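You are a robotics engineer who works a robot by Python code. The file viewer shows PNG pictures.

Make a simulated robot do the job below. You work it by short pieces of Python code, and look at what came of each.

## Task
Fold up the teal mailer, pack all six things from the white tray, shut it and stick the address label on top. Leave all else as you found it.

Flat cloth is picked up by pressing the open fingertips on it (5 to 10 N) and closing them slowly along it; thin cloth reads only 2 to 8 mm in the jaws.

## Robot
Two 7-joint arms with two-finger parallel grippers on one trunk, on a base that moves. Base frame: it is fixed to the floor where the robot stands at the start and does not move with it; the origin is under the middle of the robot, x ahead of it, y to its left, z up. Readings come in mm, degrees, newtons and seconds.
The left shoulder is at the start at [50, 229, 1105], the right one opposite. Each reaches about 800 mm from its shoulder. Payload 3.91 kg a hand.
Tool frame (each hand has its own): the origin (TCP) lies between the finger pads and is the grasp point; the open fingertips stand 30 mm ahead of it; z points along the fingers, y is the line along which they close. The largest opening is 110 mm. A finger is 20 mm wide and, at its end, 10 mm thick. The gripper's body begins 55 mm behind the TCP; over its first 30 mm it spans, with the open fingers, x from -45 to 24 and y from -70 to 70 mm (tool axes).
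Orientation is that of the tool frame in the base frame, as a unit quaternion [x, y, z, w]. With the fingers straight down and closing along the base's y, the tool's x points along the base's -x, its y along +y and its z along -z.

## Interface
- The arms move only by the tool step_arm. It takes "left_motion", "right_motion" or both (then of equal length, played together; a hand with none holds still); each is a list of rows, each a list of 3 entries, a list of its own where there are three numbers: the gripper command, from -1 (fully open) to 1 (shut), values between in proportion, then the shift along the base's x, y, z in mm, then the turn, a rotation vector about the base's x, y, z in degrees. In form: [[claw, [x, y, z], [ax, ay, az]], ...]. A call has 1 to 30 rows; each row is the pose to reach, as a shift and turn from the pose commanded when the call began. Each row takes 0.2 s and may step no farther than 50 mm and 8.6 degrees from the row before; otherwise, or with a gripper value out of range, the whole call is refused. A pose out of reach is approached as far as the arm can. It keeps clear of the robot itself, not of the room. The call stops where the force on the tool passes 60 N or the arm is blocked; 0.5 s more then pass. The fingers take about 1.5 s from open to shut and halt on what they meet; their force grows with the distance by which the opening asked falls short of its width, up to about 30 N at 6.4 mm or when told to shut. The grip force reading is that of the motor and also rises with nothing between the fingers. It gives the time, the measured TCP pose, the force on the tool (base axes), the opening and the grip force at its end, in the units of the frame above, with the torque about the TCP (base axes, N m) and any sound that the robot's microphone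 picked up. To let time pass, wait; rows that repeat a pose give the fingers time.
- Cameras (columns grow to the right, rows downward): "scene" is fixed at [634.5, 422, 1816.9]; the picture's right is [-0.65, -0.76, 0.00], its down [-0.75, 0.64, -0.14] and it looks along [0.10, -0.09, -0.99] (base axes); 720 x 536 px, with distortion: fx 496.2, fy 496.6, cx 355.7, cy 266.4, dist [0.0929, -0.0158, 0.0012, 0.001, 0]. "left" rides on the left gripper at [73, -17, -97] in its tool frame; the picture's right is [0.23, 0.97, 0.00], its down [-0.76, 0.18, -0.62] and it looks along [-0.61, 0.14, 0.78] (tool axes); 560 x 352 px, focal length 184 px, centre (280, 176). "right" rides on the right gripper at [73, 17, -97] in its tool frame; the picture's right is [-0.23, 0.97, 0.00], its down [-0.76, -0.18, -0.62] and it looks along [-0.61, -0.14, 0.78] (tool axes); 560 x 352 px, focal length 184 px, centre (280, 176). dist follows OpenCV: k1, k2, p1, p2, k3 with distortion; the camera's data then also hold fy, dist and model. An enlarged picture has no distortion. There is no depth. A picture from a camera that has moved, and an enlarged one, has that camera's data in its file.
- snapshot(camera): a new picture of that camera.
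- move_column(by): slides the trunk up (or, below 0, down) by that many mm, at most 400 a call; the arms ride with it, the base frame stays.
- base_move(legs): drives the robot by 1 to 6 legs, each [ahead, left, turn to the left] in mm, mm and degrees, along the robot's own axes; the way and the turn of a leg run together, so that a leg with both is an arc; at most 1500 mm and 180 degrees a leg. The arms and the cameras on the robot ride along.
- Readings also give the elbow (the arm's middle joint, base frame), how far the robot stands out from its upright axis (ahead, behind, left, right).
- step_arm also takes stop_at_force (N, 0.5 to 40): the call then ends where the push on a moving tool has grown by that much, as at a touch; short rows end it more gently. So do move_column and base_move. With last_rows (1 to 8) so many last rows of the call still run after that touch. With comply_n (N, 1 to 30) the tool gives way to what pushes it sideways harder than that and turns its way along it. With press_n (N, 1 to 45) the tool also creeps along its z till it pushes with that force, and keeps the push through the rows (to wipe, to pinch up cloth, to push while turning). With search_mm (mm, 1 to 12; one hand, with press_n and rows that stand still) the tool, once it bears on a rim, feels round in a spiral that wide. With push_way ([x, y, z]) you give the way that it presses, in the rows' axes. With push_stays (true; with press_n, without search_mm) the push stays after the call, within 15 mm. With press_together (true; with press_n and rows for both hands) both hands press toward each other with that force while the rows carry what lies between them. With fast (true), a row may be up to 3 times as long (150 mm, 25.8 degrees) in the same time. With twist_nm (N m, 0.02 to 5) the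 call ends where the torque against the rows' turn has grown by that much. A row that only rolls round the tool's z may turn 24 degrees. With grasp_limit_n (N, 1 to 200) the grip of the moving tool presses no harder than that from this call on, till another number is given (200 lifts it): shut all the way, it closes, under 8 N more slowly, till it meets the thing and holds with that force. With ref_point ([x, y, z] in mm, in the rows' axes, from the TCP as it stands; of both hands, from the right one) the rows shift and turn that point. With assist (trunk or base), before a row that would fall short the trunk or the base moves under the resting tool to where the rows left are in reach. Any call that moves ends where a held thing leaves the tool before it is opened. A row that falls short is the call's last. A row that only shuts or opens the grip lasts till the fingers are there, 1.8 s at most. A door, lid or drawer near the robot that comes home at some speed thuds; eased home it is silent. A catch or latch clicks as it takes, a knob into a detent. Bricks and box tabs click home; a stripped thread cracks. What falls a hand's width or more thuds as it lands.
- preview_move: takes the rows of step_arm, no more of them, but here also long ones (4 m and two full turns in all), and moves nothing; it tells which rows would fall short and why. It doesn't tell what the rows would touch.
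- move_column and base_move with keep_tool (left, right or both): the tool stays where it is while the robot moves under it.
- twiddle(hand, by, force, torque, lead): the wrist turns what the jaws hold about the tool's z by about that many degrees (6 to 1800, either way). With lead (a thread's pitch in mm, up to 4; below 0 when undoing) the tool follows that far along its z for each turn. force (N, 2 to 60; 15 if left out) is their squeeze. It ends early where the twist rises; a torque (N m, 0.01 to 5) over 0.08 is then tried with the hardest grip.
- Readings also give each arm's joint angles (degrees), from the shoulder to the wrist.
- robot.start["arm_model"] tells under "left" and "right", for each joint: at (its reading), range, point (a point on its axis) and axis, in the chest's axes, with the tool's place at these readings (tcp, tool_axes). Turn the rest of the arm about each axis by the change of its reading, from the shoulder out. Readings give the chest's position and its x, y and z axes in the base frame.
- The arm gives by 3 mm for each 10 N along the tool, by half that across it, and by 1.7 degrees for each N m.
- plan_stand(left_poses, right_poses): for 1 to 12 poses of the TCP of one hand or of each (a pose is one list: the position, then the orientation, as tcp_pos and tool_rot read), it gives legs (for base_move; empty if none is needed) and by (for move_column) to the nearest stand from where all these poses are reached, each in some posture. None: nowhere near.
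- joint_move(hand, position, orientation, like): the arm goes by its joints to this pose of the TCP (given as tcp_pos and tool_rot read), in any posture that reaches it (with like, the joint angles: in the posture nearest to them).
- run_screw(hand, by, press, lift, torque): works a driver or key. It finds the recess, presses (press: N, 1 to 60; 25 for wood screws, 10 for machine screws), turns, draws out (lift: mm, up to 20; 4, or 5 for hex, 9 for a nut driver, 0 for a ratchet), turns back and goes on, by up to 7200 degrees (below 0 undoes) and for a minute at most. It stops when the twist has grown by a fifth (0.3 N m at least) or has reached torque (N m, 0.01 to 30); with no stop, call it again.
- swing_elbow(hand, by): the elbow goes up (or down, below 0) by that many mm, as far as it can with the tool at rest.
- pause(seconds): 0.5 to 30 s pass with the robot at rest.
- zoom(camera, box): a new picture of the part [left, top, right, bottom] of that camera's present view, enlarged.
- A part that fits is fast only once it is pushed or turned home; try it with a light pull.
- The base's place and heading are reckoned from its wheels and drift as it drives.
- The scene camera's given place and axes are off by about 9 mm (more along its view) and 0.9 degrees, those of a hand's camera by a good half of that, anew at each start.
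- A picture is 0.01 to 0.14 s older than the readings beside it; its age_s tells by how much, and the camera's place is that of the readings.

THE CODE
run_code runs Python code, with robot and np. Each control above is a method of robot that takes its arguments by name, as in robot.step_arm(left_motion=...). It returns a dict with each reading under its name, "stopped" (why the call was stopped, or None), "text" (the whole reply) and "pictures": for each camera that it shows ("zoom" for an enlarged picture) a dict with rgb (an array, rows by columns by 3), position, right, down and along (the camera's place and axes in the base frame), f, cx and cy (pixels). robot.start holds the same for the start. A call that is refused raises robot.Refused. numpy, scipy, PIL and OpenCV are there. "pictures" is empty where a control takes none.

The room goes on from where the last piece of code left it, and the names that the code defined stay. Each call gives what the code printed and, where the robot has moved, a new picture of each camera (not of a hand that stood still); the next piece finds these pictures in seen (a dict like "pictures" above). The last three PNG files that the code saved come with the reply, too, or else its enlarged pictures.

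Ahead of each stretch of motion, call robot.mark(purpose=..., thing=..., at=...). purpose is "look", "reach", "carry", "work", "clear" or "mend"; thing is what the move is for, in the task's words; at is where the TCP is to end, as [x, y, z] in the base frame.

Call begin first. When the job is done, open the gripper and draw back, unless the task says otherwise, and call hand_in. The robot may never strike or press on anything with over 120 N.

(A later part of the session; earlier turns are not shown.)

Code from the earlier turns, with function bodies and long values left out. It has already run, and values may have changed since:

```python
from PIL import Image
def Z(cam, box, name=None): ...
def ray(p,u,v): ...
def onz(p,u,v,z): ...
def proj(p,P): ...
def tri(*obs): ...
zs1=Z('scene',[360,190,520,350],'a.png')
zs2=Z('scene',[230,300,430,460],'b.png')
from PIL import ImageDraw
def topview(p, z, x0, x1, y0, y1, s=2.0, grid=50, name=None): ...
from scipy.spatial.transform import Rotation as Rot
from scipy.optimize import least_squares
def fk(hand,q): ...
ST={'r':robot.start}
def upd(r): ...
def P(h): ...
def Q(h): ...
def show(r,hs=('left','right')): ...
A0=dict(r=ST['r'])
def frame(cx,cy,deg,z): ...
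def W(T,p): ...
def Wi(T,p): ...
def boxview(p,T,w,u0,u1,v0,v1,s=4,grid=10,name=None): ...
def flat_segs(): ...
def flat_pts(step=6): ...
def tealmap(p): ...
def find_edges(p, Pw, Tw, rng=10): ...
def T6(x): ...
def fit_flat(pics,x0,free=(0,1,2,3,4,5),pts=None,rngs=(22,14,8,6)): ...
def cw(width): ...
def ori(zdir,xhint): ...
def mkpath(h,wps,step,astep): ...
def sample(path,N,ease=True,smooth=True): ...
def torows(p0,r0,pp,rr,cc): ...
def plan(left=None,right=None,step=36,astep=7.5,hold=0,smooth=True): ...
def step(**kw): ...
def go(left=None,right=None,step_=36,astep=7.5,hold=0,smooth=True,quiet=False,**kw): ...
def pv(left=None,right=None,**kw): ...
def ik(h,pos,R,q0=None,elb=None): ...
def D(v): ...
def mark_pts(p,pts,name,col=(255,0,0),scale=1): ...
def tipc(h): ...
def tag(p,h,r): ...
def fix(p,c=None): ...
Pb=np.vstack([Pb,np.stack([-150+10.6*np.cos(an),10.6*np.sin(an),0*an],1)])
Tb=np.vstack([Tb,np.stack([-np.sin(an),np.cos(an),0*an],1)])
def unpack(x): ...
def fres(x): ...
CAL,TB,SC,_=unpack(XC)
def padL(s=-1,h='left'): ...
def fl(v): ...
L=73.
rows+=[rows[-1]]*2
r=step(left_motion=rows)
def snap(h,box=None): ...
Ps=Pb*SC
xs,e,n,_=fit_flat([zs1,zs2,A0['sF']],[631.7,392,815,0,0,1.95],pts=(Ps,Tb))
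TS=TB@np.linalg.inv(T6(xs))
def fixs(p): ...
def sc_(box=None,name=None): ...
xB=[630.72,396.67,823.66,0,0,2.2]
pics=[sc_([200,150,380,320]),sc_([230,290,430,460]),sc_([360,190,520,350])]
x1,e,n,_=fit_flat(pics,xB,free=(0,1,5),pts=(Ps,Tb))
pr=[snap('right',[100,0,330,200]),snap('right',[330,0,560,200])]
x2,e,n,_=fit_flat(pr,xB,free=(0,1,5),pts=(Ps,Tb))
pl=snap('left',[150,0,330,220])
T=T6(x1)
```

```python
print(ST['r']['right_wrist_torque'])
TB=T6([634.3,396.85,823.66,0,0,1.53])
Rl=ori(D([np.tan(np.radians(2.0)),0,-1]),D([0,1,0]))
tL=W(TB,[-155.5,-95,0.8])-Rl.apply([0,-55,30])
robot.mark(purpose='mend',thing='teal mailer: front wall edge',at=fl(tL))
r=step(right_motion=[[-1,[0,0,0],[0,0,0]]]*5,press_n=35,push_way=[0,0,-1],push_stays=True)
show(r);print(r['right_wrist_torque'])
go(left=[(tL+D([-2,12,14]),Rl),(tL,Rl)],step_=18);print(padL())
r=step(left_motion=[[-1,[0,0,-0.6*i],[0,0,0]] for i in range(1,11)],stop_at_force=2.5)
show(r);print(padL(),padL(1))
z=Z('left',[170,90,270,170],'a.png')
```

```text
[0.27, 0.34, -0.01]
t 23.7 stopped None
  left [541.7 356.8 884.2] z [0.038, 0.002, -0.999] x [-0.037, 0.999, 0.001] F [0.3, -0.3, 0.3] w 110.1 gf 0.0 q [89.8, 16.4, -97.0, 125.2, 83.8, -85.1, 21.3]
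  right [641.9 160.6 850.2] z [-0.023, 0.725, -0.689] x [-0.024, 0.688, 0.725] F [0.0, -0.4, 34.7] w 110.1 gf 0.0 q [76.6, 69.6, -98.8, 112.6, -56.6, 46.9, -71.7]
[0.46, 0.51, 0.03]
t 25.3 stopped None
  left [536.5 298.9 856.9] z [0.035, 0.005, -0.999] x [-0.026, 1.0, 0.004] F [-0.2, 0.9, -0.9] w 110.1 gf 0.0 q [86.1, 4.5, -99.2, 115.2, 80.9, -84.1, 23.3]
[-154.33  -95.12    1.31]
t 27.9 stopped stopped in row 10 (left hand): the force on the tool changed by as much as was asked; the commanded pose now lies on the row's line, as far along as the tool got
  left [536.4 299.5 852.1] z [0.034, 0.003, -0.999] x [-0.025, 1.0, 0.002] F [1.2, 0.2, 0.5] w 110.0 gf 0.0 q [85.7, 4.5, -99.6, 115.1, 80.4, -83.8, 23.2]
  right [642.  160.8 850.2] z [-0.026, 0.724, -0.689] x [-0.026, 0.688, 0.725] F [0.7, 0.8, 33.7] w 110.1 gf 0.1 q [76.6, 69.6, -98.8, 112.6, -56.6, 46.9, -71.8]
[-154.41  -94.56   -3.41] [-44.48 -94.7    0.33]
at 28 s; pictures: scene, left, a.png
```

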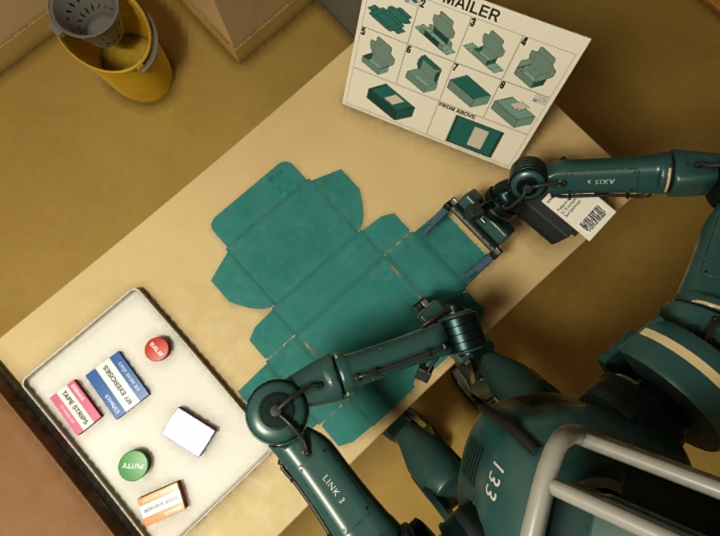

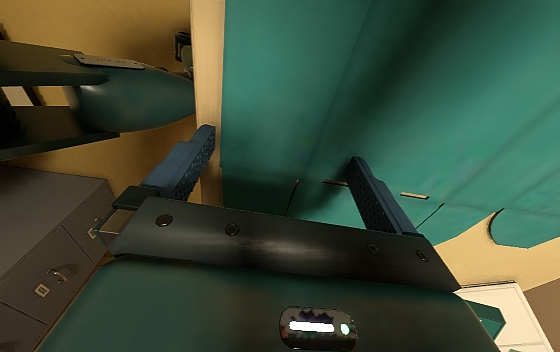

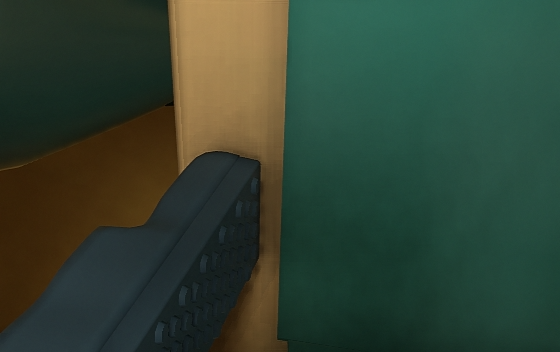

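```python
robot.mark(purpose='work',thing='teal mailer: raise the front wall',at=fl(W(TB,[-10,-95,75])))
r=step(left_motion=[[-1,[0,0,0],[0,0,0]]]*7,press_n=6,push_way=fl(D([1,0,0])))
show(r);print(r.get('left_mean force'),r.get('right_mean force'),r['right_wrist_torque'],r['left_wrist_torque']);print(padL())
z=Z('left',[170,90,270,170],'a.png')
```

```text
t 29.6 stopped None
  left [540.3 299.3 851.7] z [0.027, -0.001, -1.0] x [-0.025, 1.0, -0.002] F [-5.5, 0.3, 0.7] w 110.1 gf 0.3 q [85.6, 5.2, -99.5, 114.7, 80.5, -83.4, 22.1]
  right [642.  160.7 850.2] z [-0.025, 0.724, -0.689] x [-0.025, 0.689, 0.724] F [-0.7, -0.8, 32.7] w 110.1 gf 0.1 q [76.6, 69.6, -98.9, 112.6, -56.7, 46.8, -71.6]
[-3.69, -0.31, 0.35] [0.31, -0.11, 33.5] [0.47, 0.51, -0.02] [-0.07, 0.17, 0.04]
[-150.8   -94.99   -3.43]
at 30 s; pictures: scene, left, a.png
```

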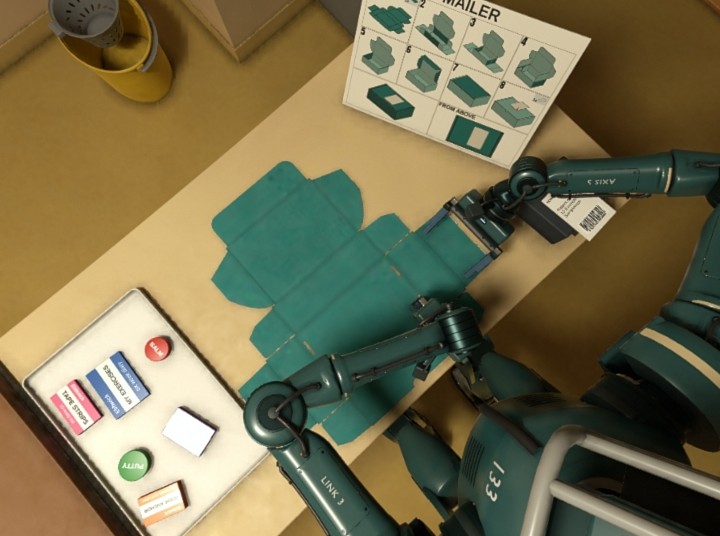

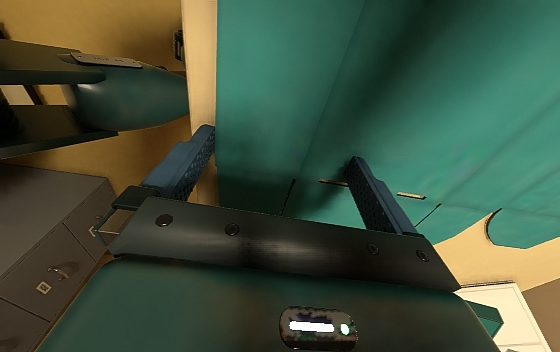

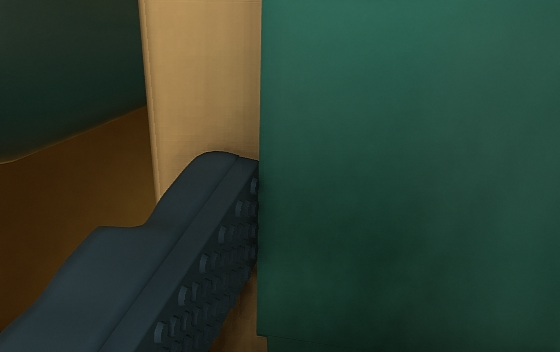

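```python
def arc_rows(L,ths,dirv,claw=-1,th0=0):
    a0=np.radians(th0)
    return [[claw,fl(np.array(dirv)*L*(np.cos(a0)-np.cos(np.radians(t)))+np.array([0,0,L*(np.sin(np.radians(t))-np.sin(a0))])),[0,0,0]] for t in ths]
rows=arc_rows(73,(0,1,3,6,9.5,13,17,21,25,25),D([1,0,0]))
r=step(left_motion=rows,press_n=6,push_way=fl(D([1,0,0])))
show(r);print(r.get('left_mean force'),r['left_wrist_torque']);print(padL())
z=Z('left',[150,50,330,190],'a.png')
```

```text
t 32.0 stopped None
  left [545.8 298.7 884.3] z [0.038, -0.001, -0.999] x [-0.025, 1.0, -0.002] F [-0.8, -0.7, 0.2] w 110.1 gf 0.1 q [88.5, 5.7, -95.6, 115.1, 84.3, -86.1, 21.4]
  right [642.3 160.8 850.2] z [-0.023, 0.725, -0.689] x [-0.024, 0.688, 0.725] F [-0.1, -0.4, 33.5] w 110.1 gf 0.1 q [76.6, 69.7, -98.9, 112.6, -56.6, 46.8, -71.7]
None [0.01, -0.01, -0.02]
[-144.95  -95.74   28.56]
at 32 s; pictures: scene, left, a.png
```

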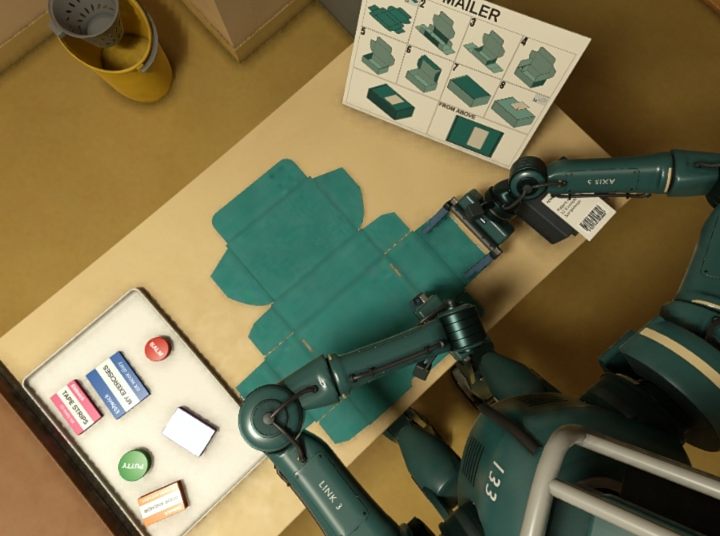

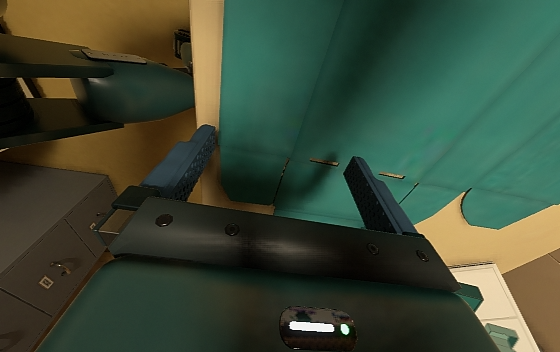

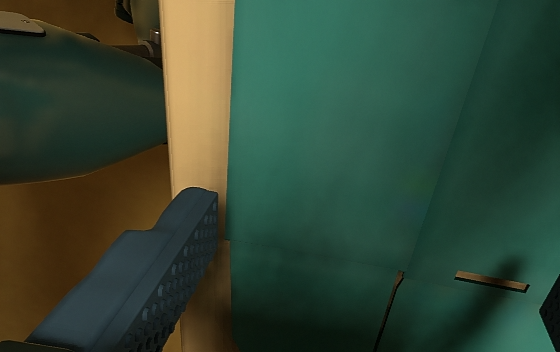

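```python
print(ST['r']['text'])
pics=[sc_([200,150,380,320]),sc_([230,290,430,460]),sc_([360,190,520,350])]
msk=Ps[:,0]>-80
x1,e,n,_=fit_flat(pics,[636,397,823.66,0,0,0.8],free=(0,1,5),pts=(Ps[msk],Tb[msk]));print('scene',x1,e,n)
pr=[snap('right',[100,0,330,200]),snap('right',[330,0,560,200])]
pl=snap('left',[150,0,330,220])
T=T6(x1)
im=mark_pts(pl,W(T,Ps),'a.png',scale=2)
mark_pts(pr[0],W(T,Ps),'b.png',scale=2)
```

```text
time: 32.0
left_tcp_pos: [545.8, 298.7, 884.3]
left_tool_rot: [0.698, 0.716, 0.013, 0.014]
left_force: [-0.8, -0.7, 0.2]
left_wrist_torque: [0.01, -0.01, -0.02]
left_grip_width: 110.1
left_gripper_force: 0.1
left_joint angles: [88.5, 5.7, -95.6, 115.1, 84.3, -86.1, 21.4]
left_elbow: [622.1, 584.8, 1099.6]
right_tcp_pos: [642.3, 160.8, 850.2]
right_tool_rot: [0.639, 0.661, 0.275, -0.283]
right_force: [-0.1, -0.4, 33.5]
right_still pressing with: 35
right_wrist_torque: [0.48, 0.52, 0.0]
right_grip_width: 110.1
right_gripper_force: 0.1
right_joint angles: [76.6, 69.7, -98.9, 112.6, -56.6, 46.8, -71.7]
right_elbow: [433.0, -163.0, 1075.0]
left joints allow a turn about the tool's z of: [190.0, -150.0]
trunk travel left (down, up): [-328.0, 175.0]
robot x, y, heading: [260.1, 346.4, -0.2]
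stands out: [452.0, 295.0, 301.0, 577.0]
chest position: [261.1, 350.1, 1108.2]
chest axes: [[1.0, -0.0013, 0.002], [0.0013, 1.0, -0.0009], [-0.002, 0.0009, 1.0]]
scene [638.09 396.96 823.66   0.     0.     0.62] 0.14808596040923955 194
at 32 s; pictures: a.png, b.png
```

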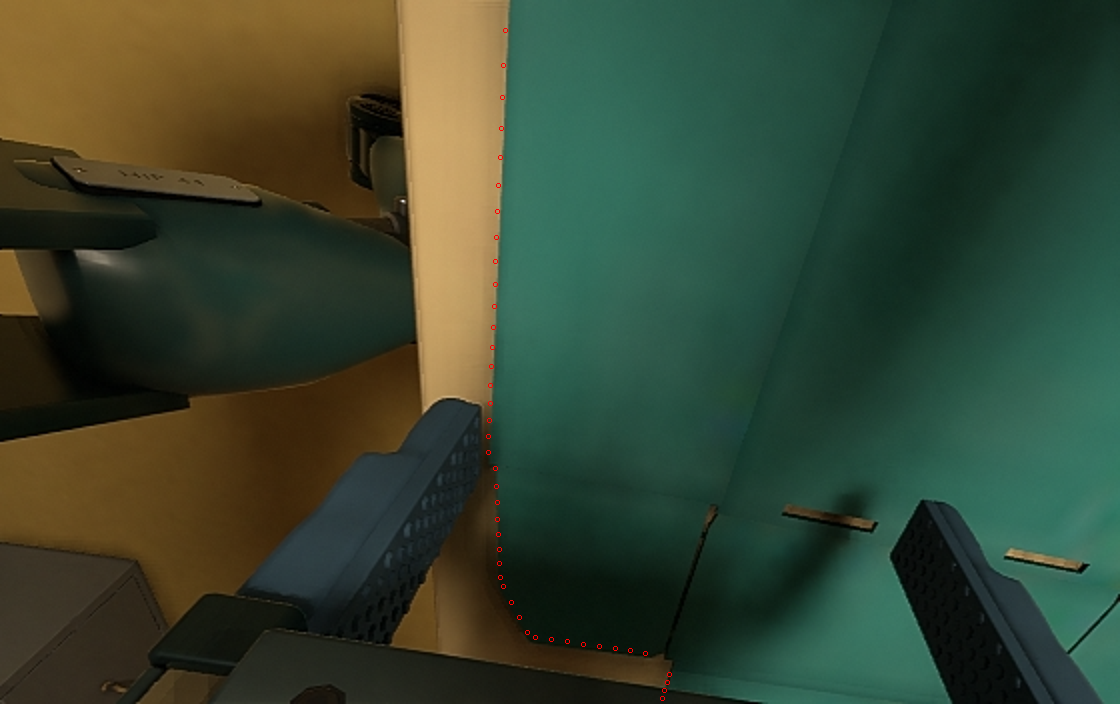

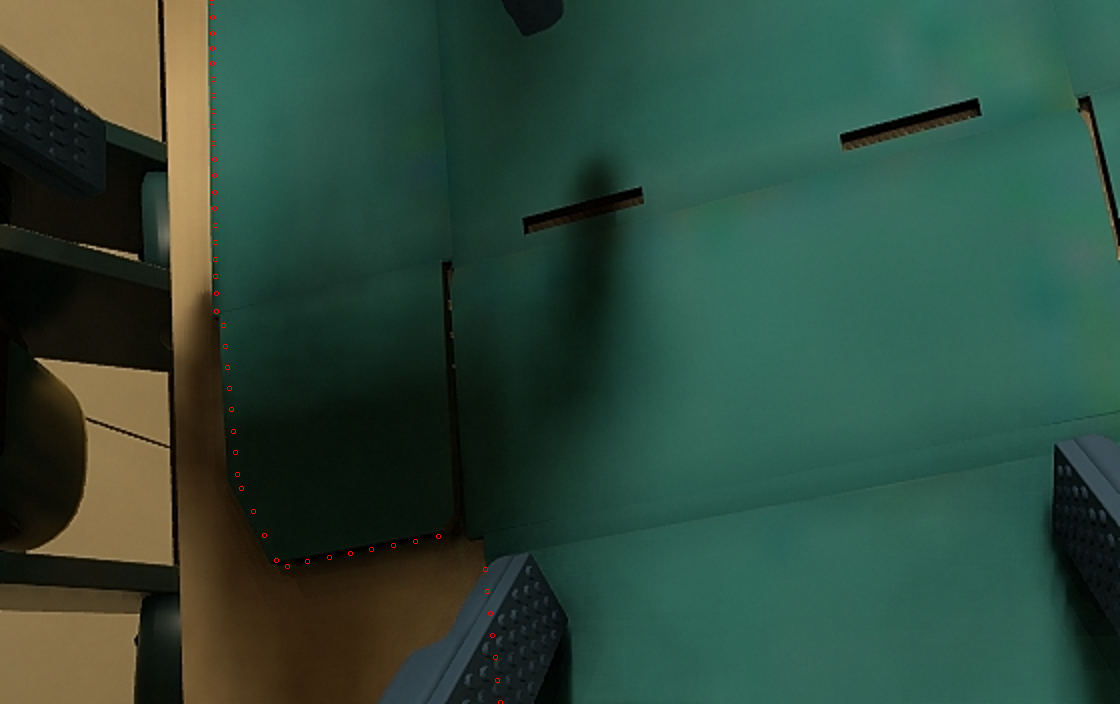

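```python
s0=fixs(robot.start['pictures']['scene'])
print('table edge',onz(s0,276,536,820.5),onz(s0,642,187,820.5))
d=np.array([-32,-38,0.])
robot.mark(purpose='carry',thing='teal mailer: front wall over the table edge',at=fl(P('right')+d))
p0=P('right')
rows=[[-1,[0,0,0],[0,0,0]]]*4+[[-1,fl(d*f),[0,0,1.2*f]] for f in (.05,.15,.3,.47,.64,.8,.92,.98,1,1)]
r=step(right_motion=rows,press_n=9,push_way=[0,0,-1],push_stays=True)
show(r);print(r['right_wrist_torque'],P('right')-p0)
pics=[sc_([200,130,400,320]),sc_([230,280,430,460]),sc_([360,170,540,350])]
for g in ([638,397,0.6],[606,359,1.8],[622,378,1.2]):
    x1,e,n,_=fit_flat(pics,[g[0],g[1],823.66,0,0,g[2]],free=(0,1,5),pts=(Ps[msk],Tb[msk]));print('scene',x1,e,n)
```

```text
table edge [449.58 776.94 820.5 ] [ 487.44 -210.31  820.5 ]
t 35.0 stopped None
  left [546.2 298.3 883.8] z [0.035, -0.001, -0.999] x [-0.025, 1.0, -0.002] F [-0.1, -0.3, -0.8] w 110.1 gf 0.1 q [88.5, 5.7, -95.6, 115.2, 84.3, -86.1, 21.4]
  right [608.6 123.2 851.3] z [-0.039, 0.712, -0.701] x [-0.039, 0.7, 0.713] F [0.6, 1.2, 9.1] w 110.1 gf 0.1 q [75.4, 78.6, -98.4, 116.8, -56.1, 50.5, -77.1]
[0.17, 0.13, -0.04] [-33.7 -37.6   1.1]
scene [626.04 379.98 823.66   0.     0.     0.03] 0.1658163166692288 222
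scene [626.04 379.98 823.66   0.     0.     0.03] 0.16593139053340425 222
scene [626.04 379.98 823.66   0.     0.     0.03] 0.16591405893628114 222
at 35 s; pictures: scene, right, 087_zoom.png, 088_zoom.png, 089_zoom.png
```

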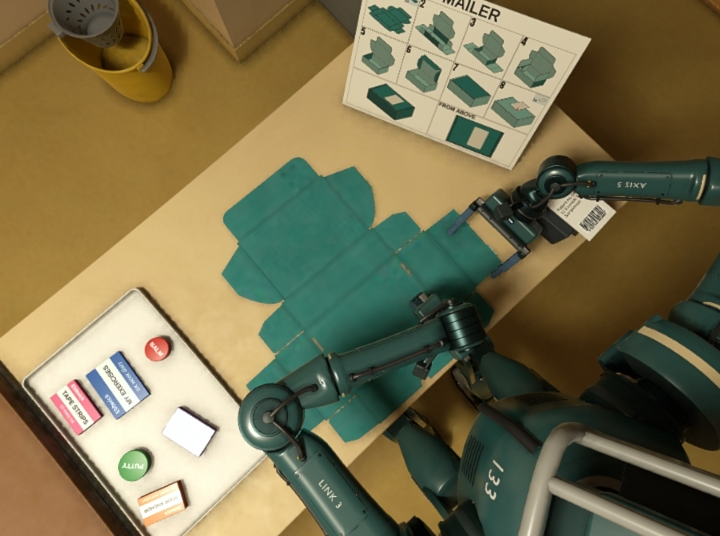

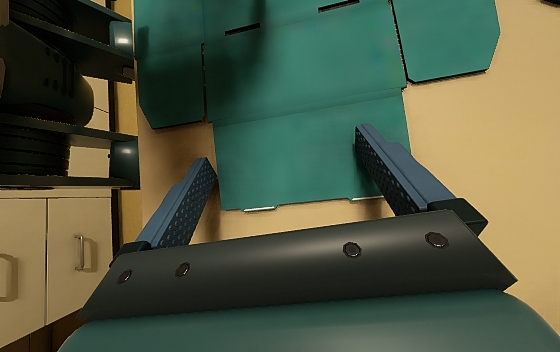

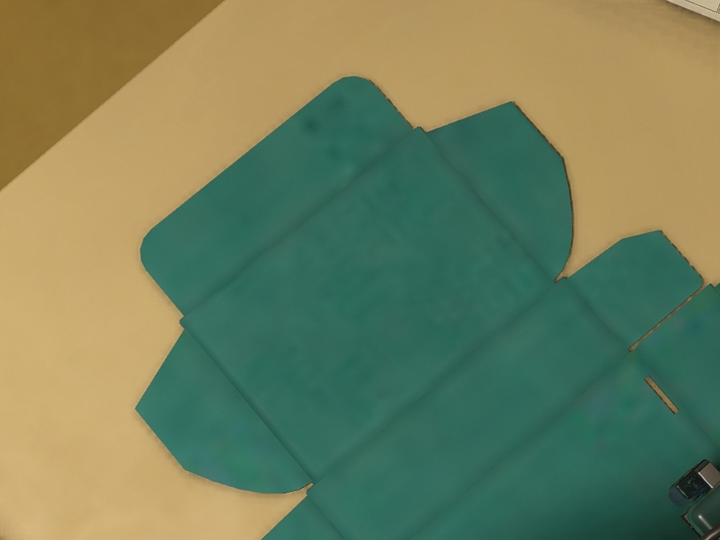

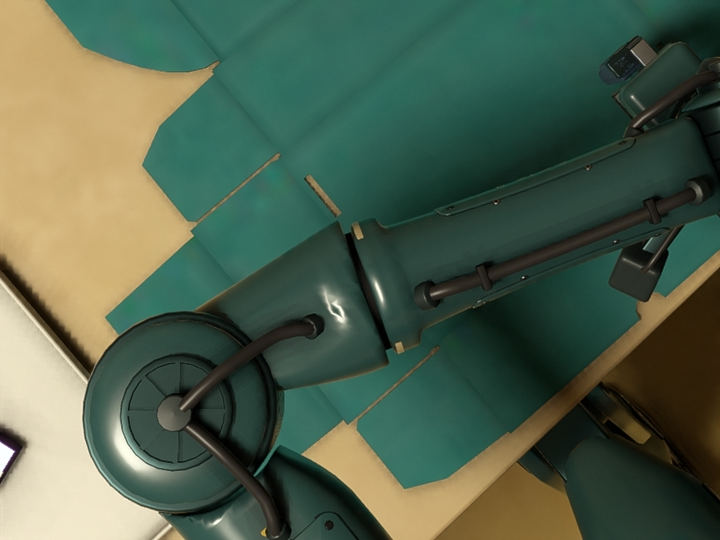

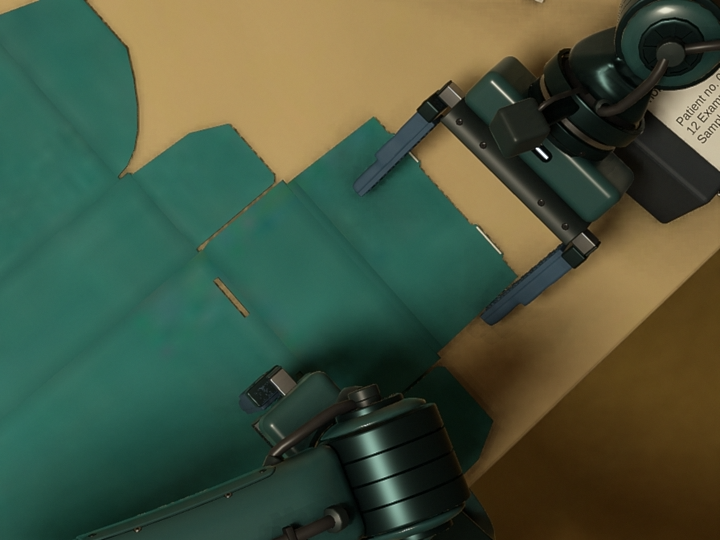

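```python
ZB=822.3
TB=T6([626.04,379.98,ZB,0,0,0.03])
al=np.radians(50)
Rh=ori(D([0,np.sin(al),-np.cos(al)]),D([0,1,1]))
tR=W(TB,[62,-55,0])-Rh.apply([-10,0,30])
Rl=ori(D([np.tan(np.radians(8)),0,-1]),D([0,1,0]))
tL=np.array([500,345,895.])
wr=[(P('right')+[4,6,18],None),(tR+[-25,-55,30],Rh),(tR+[0,0,4],Rh)]
wl=[(tL,Rl)]
pv(left=wl,right=wr)
```

```text
9 rows: every row is in reach
at 35 s; pictures: scene
```

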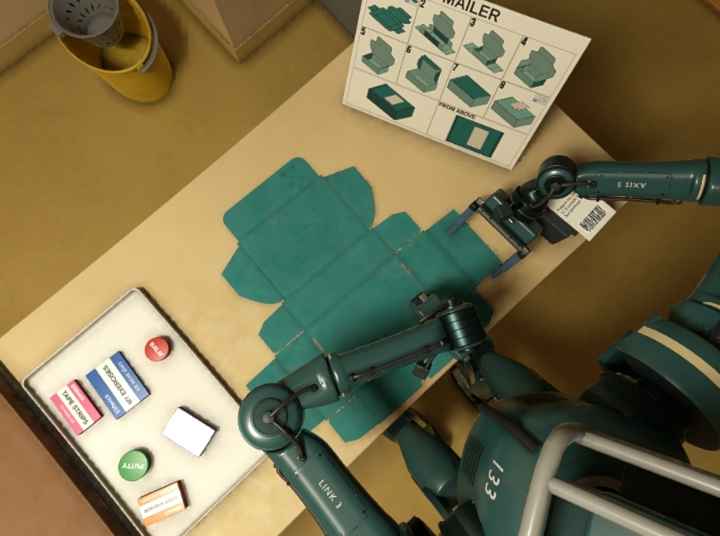

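```python
robot.mark(purpose='mend',thing='teal mailer: hold its base',at=fl(tR))
go(left=wl,right=wr)
d=np.array([-32,-22,0.])
robot.mark(purpose='carry',thing='teal mailer: front wall over the table edge',at=fl(tR+d))
r=step(right_motion=[[-1,[0,0,0],[0,0,0]]]*6,press_n=22,push_way=[0,0,-1],push_stays=True);show(r,['right'])
p0=P('right')
rows=[[-1,fl(d*f),[0,0,2.0*f]] for f in (.05,.15,.3,.47,.64,.8,.92,.98,1,1)]
r=step(right_motion=rows,press_n=22,push_way=[0,0,-1],push_stays=True)
show(r);print(r['right_wrist_torque'],P('right')-p0)
Ps[:,2]=0
def blank_scene(guesses,mask,boxes=([200,130,400,320],[230,280,430,460],[360,170,540,350])):
    pics=[sc_(list(b)) for b in boxes];best=None
    for g in guesses:
        x1,e,n,_=fit_flat(pics,[g[0],g[1],ZB,0,0,g[2]],free=(0,1,5),pts=(Ps[mask],Tb[mask]))
        if best is None or n/(e+.1)>best[2]/(best[1]+.1): best=(x1,e,n)
    print('scene fit',best);return best[0]
x1=blank_scene([[594,358,2],[610,369,1]],msk)
Z('left',[150,50,330,190],'a.png');
```

```text
t 37.1 stopped None
  left [500.8 346.7 893. ] z [0.135, 0.0, -0.991] x [-0.004, 1.0, -0.0] F [0.8, 0.5, 0.0] w 110.1 gf 0.1 q [91.3, 9.2, -96.2, 132.3, 80.4, -89.0, 33.8]
  right [687.6 309.3 849.5] z [-0.001, 0.761, -0.648] x [0.001, 0.648, 0.761] F [-1.0, -0.2, 1.6] w 110.1 gf 0.1 q [77.7, 44.6, -99.1, 105.5, -66.6, 34.8, -49.7]
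t 38.6 stopped None
  right [687.7 309.  848.9] z [0.002, 0.775, -0.631] x [0.001, 0.631, 0.775] F [-0.2, 0.5, 20.7] w 110.1 gf 0.1 q [76.4, 44.7, -98.1, 105.0, -65.5, 34.4, -51.5]
t 40.8 stopped None
  left [499.8 345.  894.6] z [0.135, 0.0, -0.991] x [-0.004, 1.0, -0.0] F [0.6, -0.4, 0.0] w 110.1 gf 0.0 q [91.2, 9.2, -96.2, 132.3, 80.4, -89.0, 33.7]
  right [656.5 288.1 848.9] z [-0.021, 0.775, -0.632] x [-0.021, 0.632, 0.775] F [0.0, 1.1, 22.5] w 110.1 gf 0.0 q [75.7, 50.7, -98.6, 111.6, -66.3, 34.8, -53.1]
[0.35, 0.36, -0.02] [-31.2 -20.9   0. ]
scene fit (array([626.35, 380.04, 822.3 ,   0.  ,   0.  ,   0.04]), np.float64(0.33841755724678046), 206)
at 41 s; pictures: scene, right, left, a.png
```

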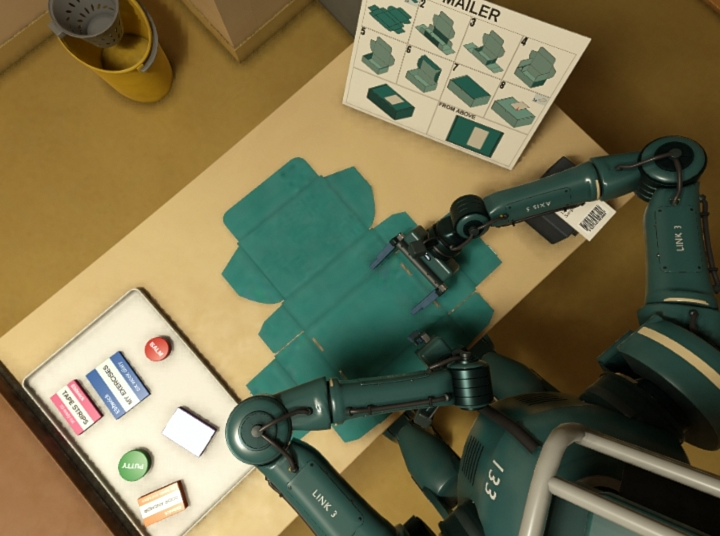

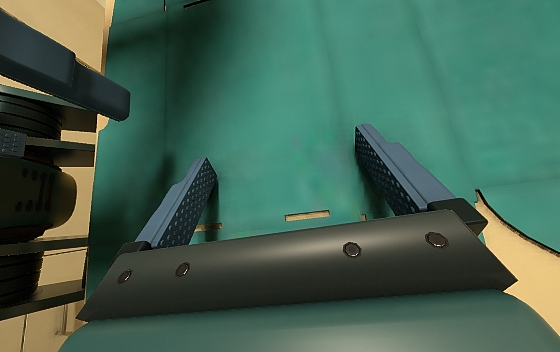

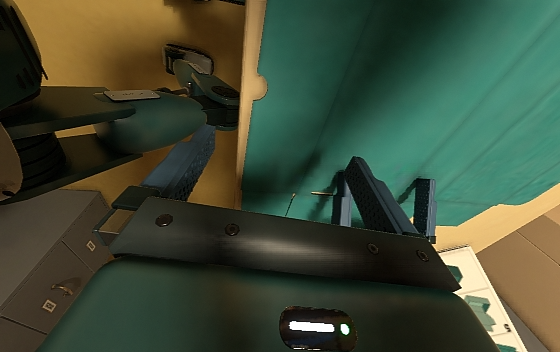

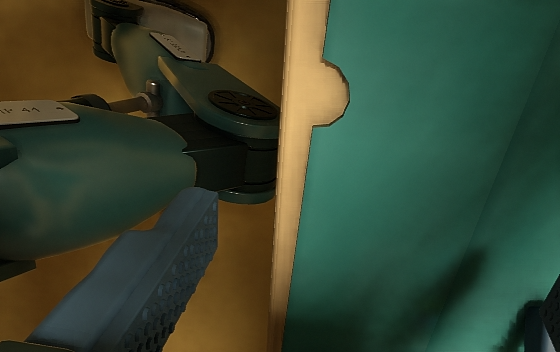

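```python
TB=T6([626.3,380.04,ZB,0,0,0.04])
Rl=ori(D([np.tan(np.radians(2.0)),0,-1]),D([0,1,0]))
tL=W(TB,[-155.0,-28,1.5])-Rl.apply([0,-55,30])
robot.mark(purpose='mend',thing='teal mailer: front wall edge',at=fl(tL))
r=step(right_motion=[[-1,[0,0,0],[0,0,0]]]*5,press_n=35,push_way=[0,0,-1],push_stays=True)
go(left=[(tL+D([-2,0,12]),Rl),(tL,Rl)],step_=18);print(padL())
r=step(left_motion=[[-1,[0,0,-0.6*i],[0,0,0]] for i in range(1,10)],stop_at_force=2.5)
show(r);print(padL(),padL(1))
robot.mark(purpose='work',thing='teal mailer: raise the front wall',at=fl(W(TB,[-10,-28,75])))
r=step(left_motion=[[-1,[0,0,0],[0,0,0]]]*7,press_n=10,push_way=fl(D([1,0,0])))
show(r);print(r.get('left_mean force'),r['right_wrist_torque'],r['left_wrist_torque']);print(padL())
z=Z('left',[170,90,270,170],'a.png');Z('right',[60,50,180,160],'b.png');
```

```text
t 44.0 stopped None
  left [525.6 352.9 856.1] z [0.044, 0.001, -0.999] x [0.004, 1.0, 0.002] F [0.5, -0.4, -0.2] w 110.1 gf 0.1 q [86.4, 14.5, -100.2, 126.5, 78.4, -84.2, 23.1]
[-154.4   -26.76    1.41]
t 45.5 stopped stopped in row 5 (left hand): the force on the tool changed by as much as was asked; the commanded pose now lies on the row's line, as far along as the tool got
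  left [525.7 354.2 852.9] z [0.042, -0.0, -0.999] x [0.004, 1.0, 0.0] F [0.2, -0.5, 0.3] w 110.1 gf 0.1 q [86.2, 14.6, -100.5, 126.4, 78.0, -84.0, 22.8]
  right [656.4 288.4 848.6] z [-0.023, 0.783, -0.622] x [-0.019, 0.621, 0.783] F [1.1, 0.7, 36.2] w 110.0 gf 0.0 q [74.8, 50.8, -98.0, 111.3, -65.4, 34.7, -54.4]
[-154.34  -25.5    -1.71] [-44.34 -26.05   2.96]
t 47.0 stopped None
  left [530.  353.2 852.9] z [0.023, 0.003, -1.0] x [0.008, 1.0, 0.003] F [-10.6, 0.6, -0.2] w 110.1 gf 0.3 q [86.0, 15.0, -100.2, 125.1, 79.2, -83.7, 20.8]
  right [656.  288.4 848.6] z [-0.023, 0.783, -0.622] x [-0.019, 0.621, 0.783] F [1.3, -0.4, 34.5] w 110.0 gf 0.1 q [74.8, 50.8, -98.1, 111.3, -65.4, 34.6, -54.3]
[-7.52, 0.2, -0.45] [0.57, 0.57, 0.02] [0.04, 0.28, 0.02]
[-150.67  -26.18   -0.64]
at 47 s; pictures: scene, left, a.png, b.png
```

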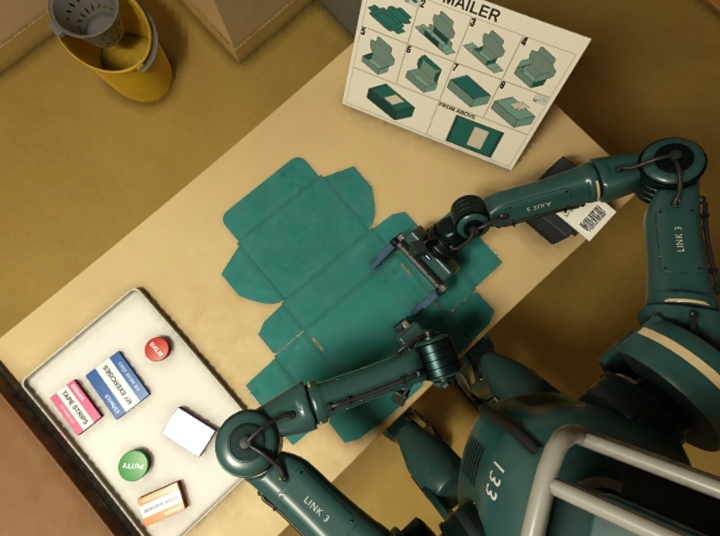

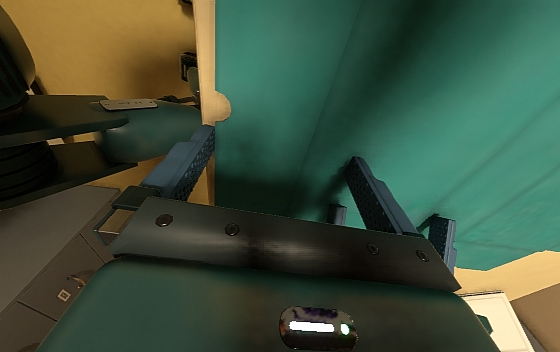

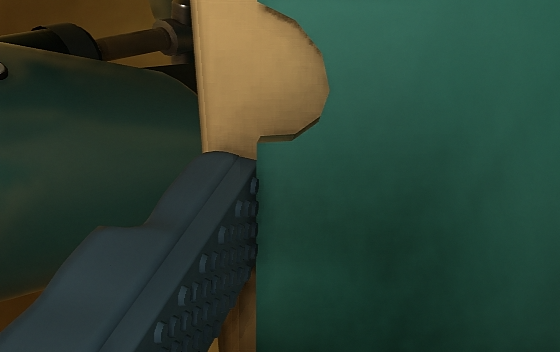

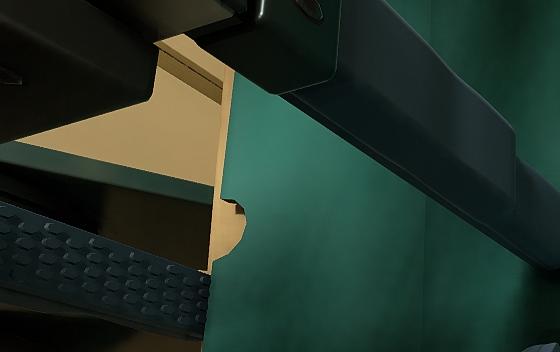

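```python
pw=fl(D([1,0,0]))
r=step(left_motion=[[-1,[0,0,-1.2],[0,0,0]],[-1,[0,0,-2.2],[0,0,0]],[-1,[0,0,-2.2],[0,0,0]]],press_n=10,push_way=pw)
print(r['time'],padL(),r['left_force'],r['left_wrist_torque'])
for dz,du in ((7,0.2),(6,0.7),(8,1.8)):
    r=step(left_motion=[[-1,[du*.4,0,dz*.5],[0,0,0]],[-1,[du,0,dz],[0,0,0]]],press_n=10,push_way=pw)
    print(r['time'],padL(),r['left_force'],r['left_wrist_torque'],r['right_force'],r['stopped'])
    if r['left_force'][0]>-3: break
z=Z('left',[150,50,330,190],'a.png');Z('right',[60,50,180,160],'b.png');
```

```text
47.9 [-150.97  -25.38   -1.54] [-10.2, 0.4, 2.1] [0.05, 0.27, 0.05]
48.6 [-152.43  -25.33    2.79] [-10.8, 0.1, -1.8] [0.0, 0.24, 0.02] [0.0, -0.2, 35.3] None
49.4 [-149.74  -26.43    9.93] [-10.1, -0.7, -2.2] [-0.03, 0.23, 0.01] [0.8, 0.0, 34.9] None
50.1 [-149.6   -25.59   15.26] [-8.8, -1.6, -3.0] [-0.05, 0.12, 0.05] [1.2, 0.2, 34.7] None
at 50 s; pictures: scene, left, a.png, b.png
```

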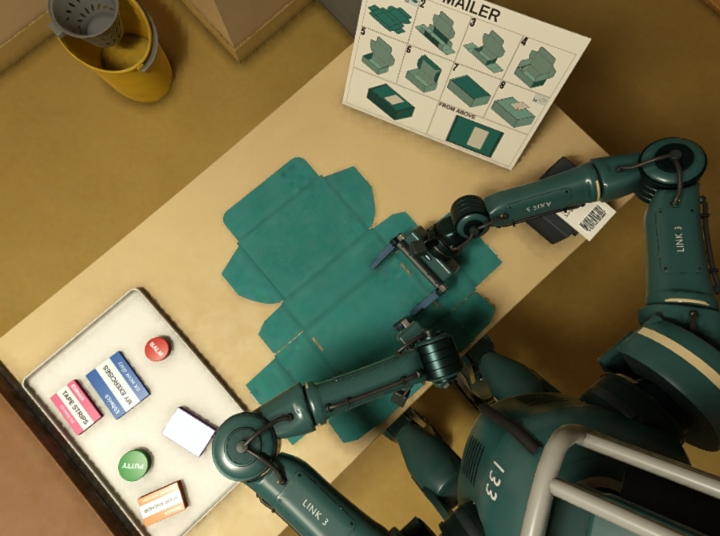

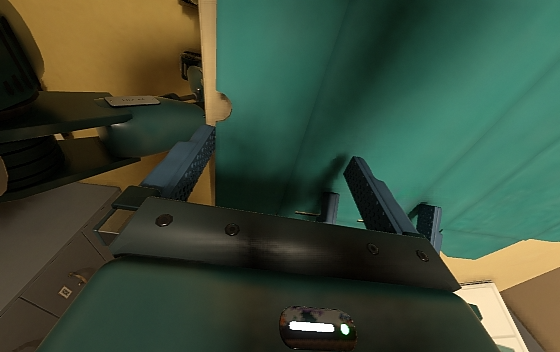

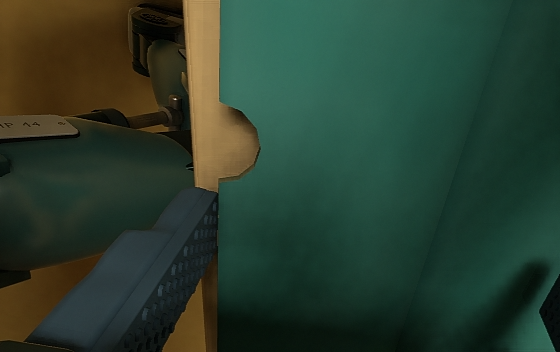

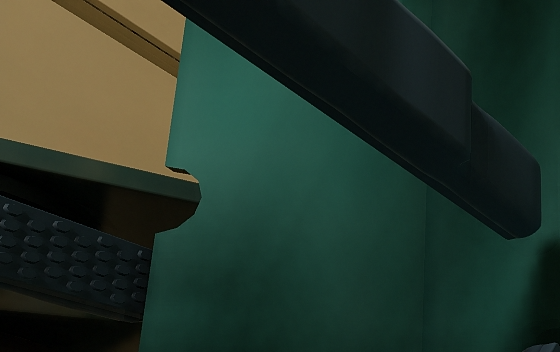

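```python
th=13.7
for t1 in (23,33,43):
    r=step(left_motion=arc_rows(72,((th+t1)/2,t1),D([1,0,0]),th0=th),press_n=10,push_way=pw);th=t1
    p=padL();F=r['left_force'];print(r['time'],p,F,'M',round(-F[0]*(p[2]+1.7)+F[2]*(p[0]+79)),'th',np.degrees(np.arctan2(p[2]+1.7,-79-p[0])).round(1),'R',np.hypot(p[2]+1.7,-79-p[0]).round(1),r['stopped'])
    if r['left_force'][0]>-3: break
z=Z('left',[150,50,330,190],'a.png');Z('right',[20,30,180,160],'b.png');
```

```text
51.0 [-143.61  -24.99   27.6 ] [-6.8, -0.4, -2.0] M 328 th 24.4 R 70.9 None
51.7 [-139.31  -25.89   37.7 ] [-5.9, 0.7, -1.8] M 341 th 33.2 R 72.0 None
52.5 [-130.42  -24.85   48.45] [-4.3, 0.8, -2.6] M 349 th 44.3 R 71.8 None
at 52 s; pictures: scene, left, a.png, b.png
```

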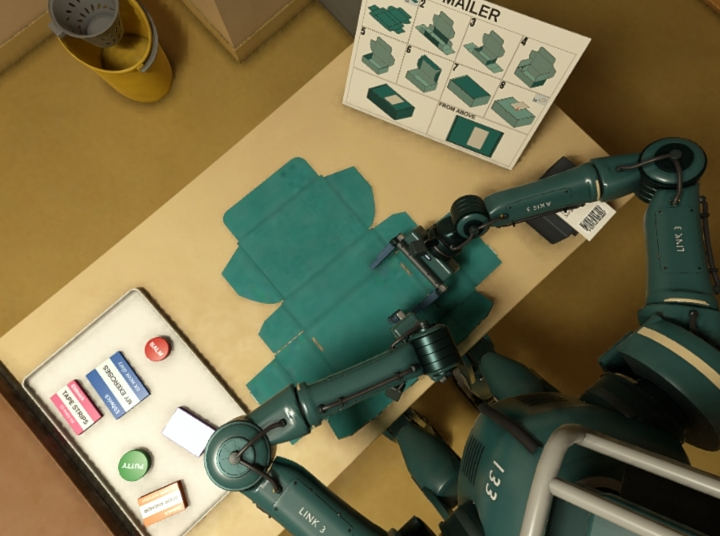

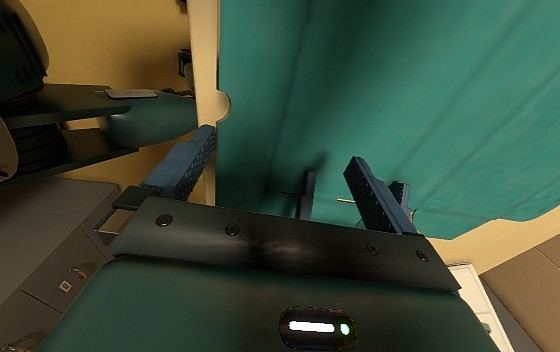

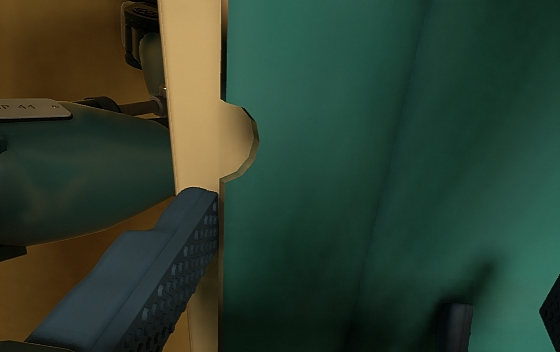

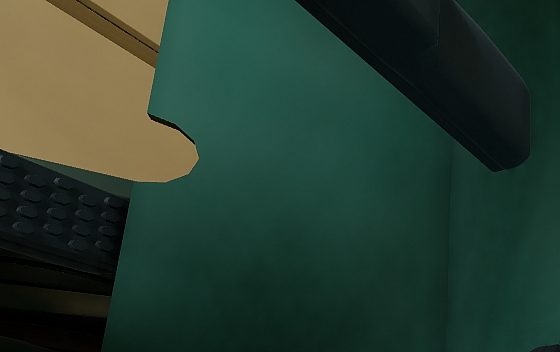

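```python
def padwp(u,v,w,R,s=-1,width=110): return (W(TB,[u,v,w])-R.apply([0,s*width/2,30]),R)
p=padL();R0=Q('left')
wp=[(P('left')+D([u-p[0],0,w-p[2]]),None) for u,w in((-121.5,55.3),(-112,58),(-98,56),(-82,50),(-67.5,46))]
r=go(left=wp,step_=8,stop_at_force=22);print(padL(),r['left_force'],r['right_force'])
p=padL();ov=np.degrees(np.arctan2(p[0]+80,p[2]+1));print('overfold',ov)
za=snap('right',[20,0,260,200]);Image.fromarray(za['rgb']).save('a.png')
r=go(left=[(P('left')+D([-26,0,4]),None)],step_=12);print(padL())
zb_=snap('right',[20,0,260,200]);Image.fromarray(zb_['rgb']).save('b.png')
zl=snap('left',[150,0,400,230]);Image.fromarray(zl['rgb']).save('c.png')
```

```text
t 55.7 stopped None
  left [612.9 353.2 901.1] z [0.037, 0.003, -0.999] x [0.006, 1.0, 0.003] F [0.6, 0.4, -0.9] w 110.1 gf 0.0 q [90.4, 17.9, -93.2, 112.9, 87.1, -87.3, 4.8]
[-67.33 -26.4   46.8 ] [0.6, 0.4, -0.9] [0.3, -0.4, 35.9]
overfold 14.849543533947898
t 57.0 stopped None
  left [587.  353.4 905. ] z [0.04, 0.003, -0.999] x [0.006, 1.0, 0.003] F [-0.1, 0.2, 0.2] w 110.1 gf 0.2 q [90.6, 17.7, -92.7, 117.6, 87.2, -88.0, 9.8]
[-93.14 -26.18  50.54]
at 57 s; pictures: scene, left, a.png, b.png, c.png
```

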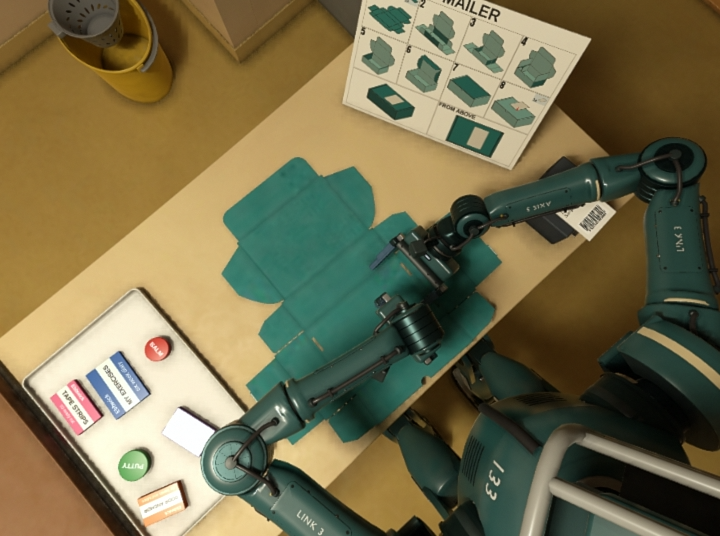

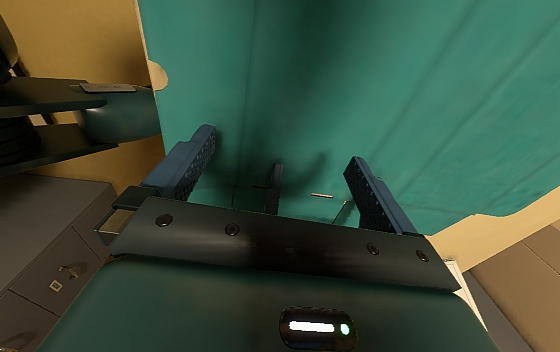

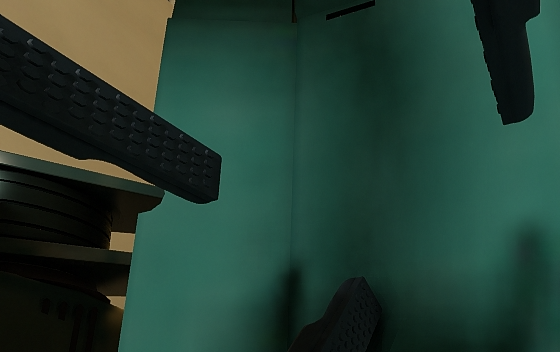

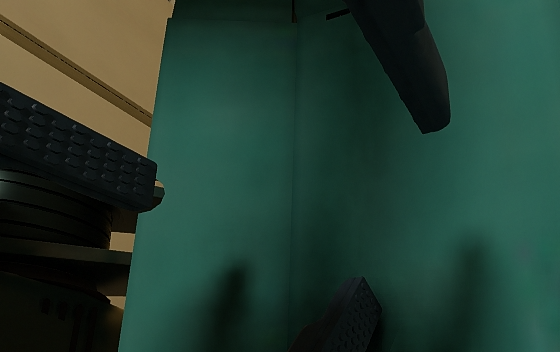

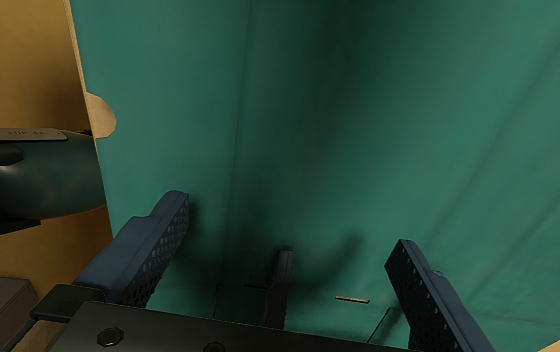

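```python
SC=1.0145
def hingeT(p,ax,deg):
    R=Rot.from_rotvec(np.radians(deg)*np.array(ax,float)).as_matrix();T=np.eye(4);T[:3,:3]=R;p=np.array(p,float);T[:3,3]=p-R@p;return T
ANG=dict(F=0,B=0,lid=0,tuck=0,eFL=0,eFR=0,eBL=0,eBR=0,oL=0,oR=0,r1L=0,r2L=0,r1R=0,r2R=0,dL=0,dR=0)
def panels(A):
    k=SC;hw=-1.0;o={}
    def add(n,T,pts): o[n]=(T,np.array([[a*k,b*k,0] for a,b in pts],float))
    I=np.eye(4);add('base',I,[(-78,-121.7),(78,-121.7),(78,121.7),(-78,121.7)])
    TF=hingeT([-78*k,0,hw],[0,1,0],A['F']);TBk=hingeT([78*k,0,hw],[0,-1,0],A['B'])
    add('F',TF,[(-78,-118.7),(-150,-118.7),(-150,-10.6),(-142.5,-7.5),(-139.4,0),(-142.5,7.5),(-150,10.6),(-150,118.7),(-78,118.7)])
    add('B',TBk,[(78,-118.7),(150.5,-118.7),(150.5,118.7),(78,118.7)])
    TL=TBk@hingeT([150.5*k,0,hw],[0,-1,0],A['lid']);add('lid',TL,[(150.5,-110.5),(302.3,-110.5),(302.3,110.5),(150.5,110.5)])
    TT=TL@hingeT([302*k,0,hw],[0,-1,0],A['tuck']);add('tuck',TT,[(302,-106),(345,-106),(356,-103),(364.5,-94),(367.3,-83),(367.3,83),(364.5,94),(356,103),(345,106),(302,106)])
    for s,n in((1,'L'),(-1,'R')):
        for e,m,T in((-1,'F',TF),(1,'B',TBk)):
            add('e'+m+n,T@hingeT([0,s*118.7*k,hw],[s,0,0],A['e'+m+n]),[(e*81.3,s*118.7),(e*81.3,s*188.5),(e*85,s*192.5),(e*132,s*192.5),(e*144,s*167),(e*147.7,s*118.7)])
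        To=hingeT([0,s*121.7*k,hw],[s,0,0],A['o'+n]);add('o'+n,To,[(-79,s*121.7),(-79,s*194.3),(79,s*194.3),(79,s*121.7)])
        T1=To@hingeT([0,s*194.3*k,hw],[s,0,0],A['r1'+n]);add('r'+n,T1,[(-75,s*194.3),(-75,s*200.5),(75,s*200.5),(75,s*194.3)])
        T2=T1@hingeT([0,s*200.5*k,hw],[s,0,0],A['r2'+n])
        add('i'+n,T2,[(-75,s*200.5),(-72.2,s*270.5),(-56,s*270.5),(-53.5,s*273.5),(-29,s*273.5),(-26.5,s*270.5),(26.5,s*270.5),(29,s*273.5),(53.5,s*273.5),(56,s*270.5),(72.2,s*270.5),(75,s*200.5)])
        add('d'+n,TL@hingeT([0,s*110*k,hw],[s,0,0],A['d'+n]),[(295.5,s*110.5),(273.5,s*173.5),(217,s*173.5),(198,s*163),(181,s*151.5),(168,s*141),(159.5,s*130),(154.5,s*120),(152.5,s*110.5)])
    return {n:W(T,p) for n,(T,p) in o.items()}
def overlay(p,A=None,T=None,name=None,scale=1,only=None,col=(255,60,60)):
    A=A or ANG;T=TB if T is None else T
    im=Image.fromarray(p['rgb']).resize((p['rgb'].shape[1]*scale,p['rgb'].shape[0]*scale),Image.BICUBIC);d=ImageDraw.Draw(im)
    for n,pts in panels(A).items():
        if only and n not in only: continue
        pw_=W(T,pts)
        for a,b in zip(pw_,np.roll(pw_,-1,0)):
            m=max(2,int(np.linalg.norm(b-a)/3));q=a+(b-a)*np.linspace(0,1,m)[:,None]
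            q=q[(q-p['position'])@p['along']>15]
            if len(q):
                for u,v in (proj(p,q)+.5)*scale-.5: d.rectangle([u-.6,v-.6,u+.6,v+.6],fill=col)
    if name: im.save(name)
    return im
def fit_ang(obs,keys,A=None):
    # obs: (picture, panel, vertex index, u, v)
    A=dict(A or ANG)
    def f(x):
        A.update(zip(keys,x));Pn=panels(A)
        return np.concatenate([proj(p,W(TB,Pn[n][i]))[0]-[u,v] for p,n,i,u,v in obs])
    s=least_squares(f,[A[k]+.01 for k in keys]);f(s.x);print(dict(zip(keys,s.x.round(1).tolist())),'res',s.fun.round(1));return A
ANG['F']=30
ANG=fit_ang([(zb_,'F',7,168,18),(zb_,'F',2,138,213),(zl,'F',6,84,92),(zl,'F',2,93,137)],['F'])
overlay(zb_,name='a.png',scale=2);overlay(sc_([300,280,500,460]),name='b.png');
```

```text
{'F': 17.9} res [ 0.1 -0.1  1.3 -0.2 -0.9  0.1 -0.8  2.4]
at 57 s; pictures: a.png, b.png
```

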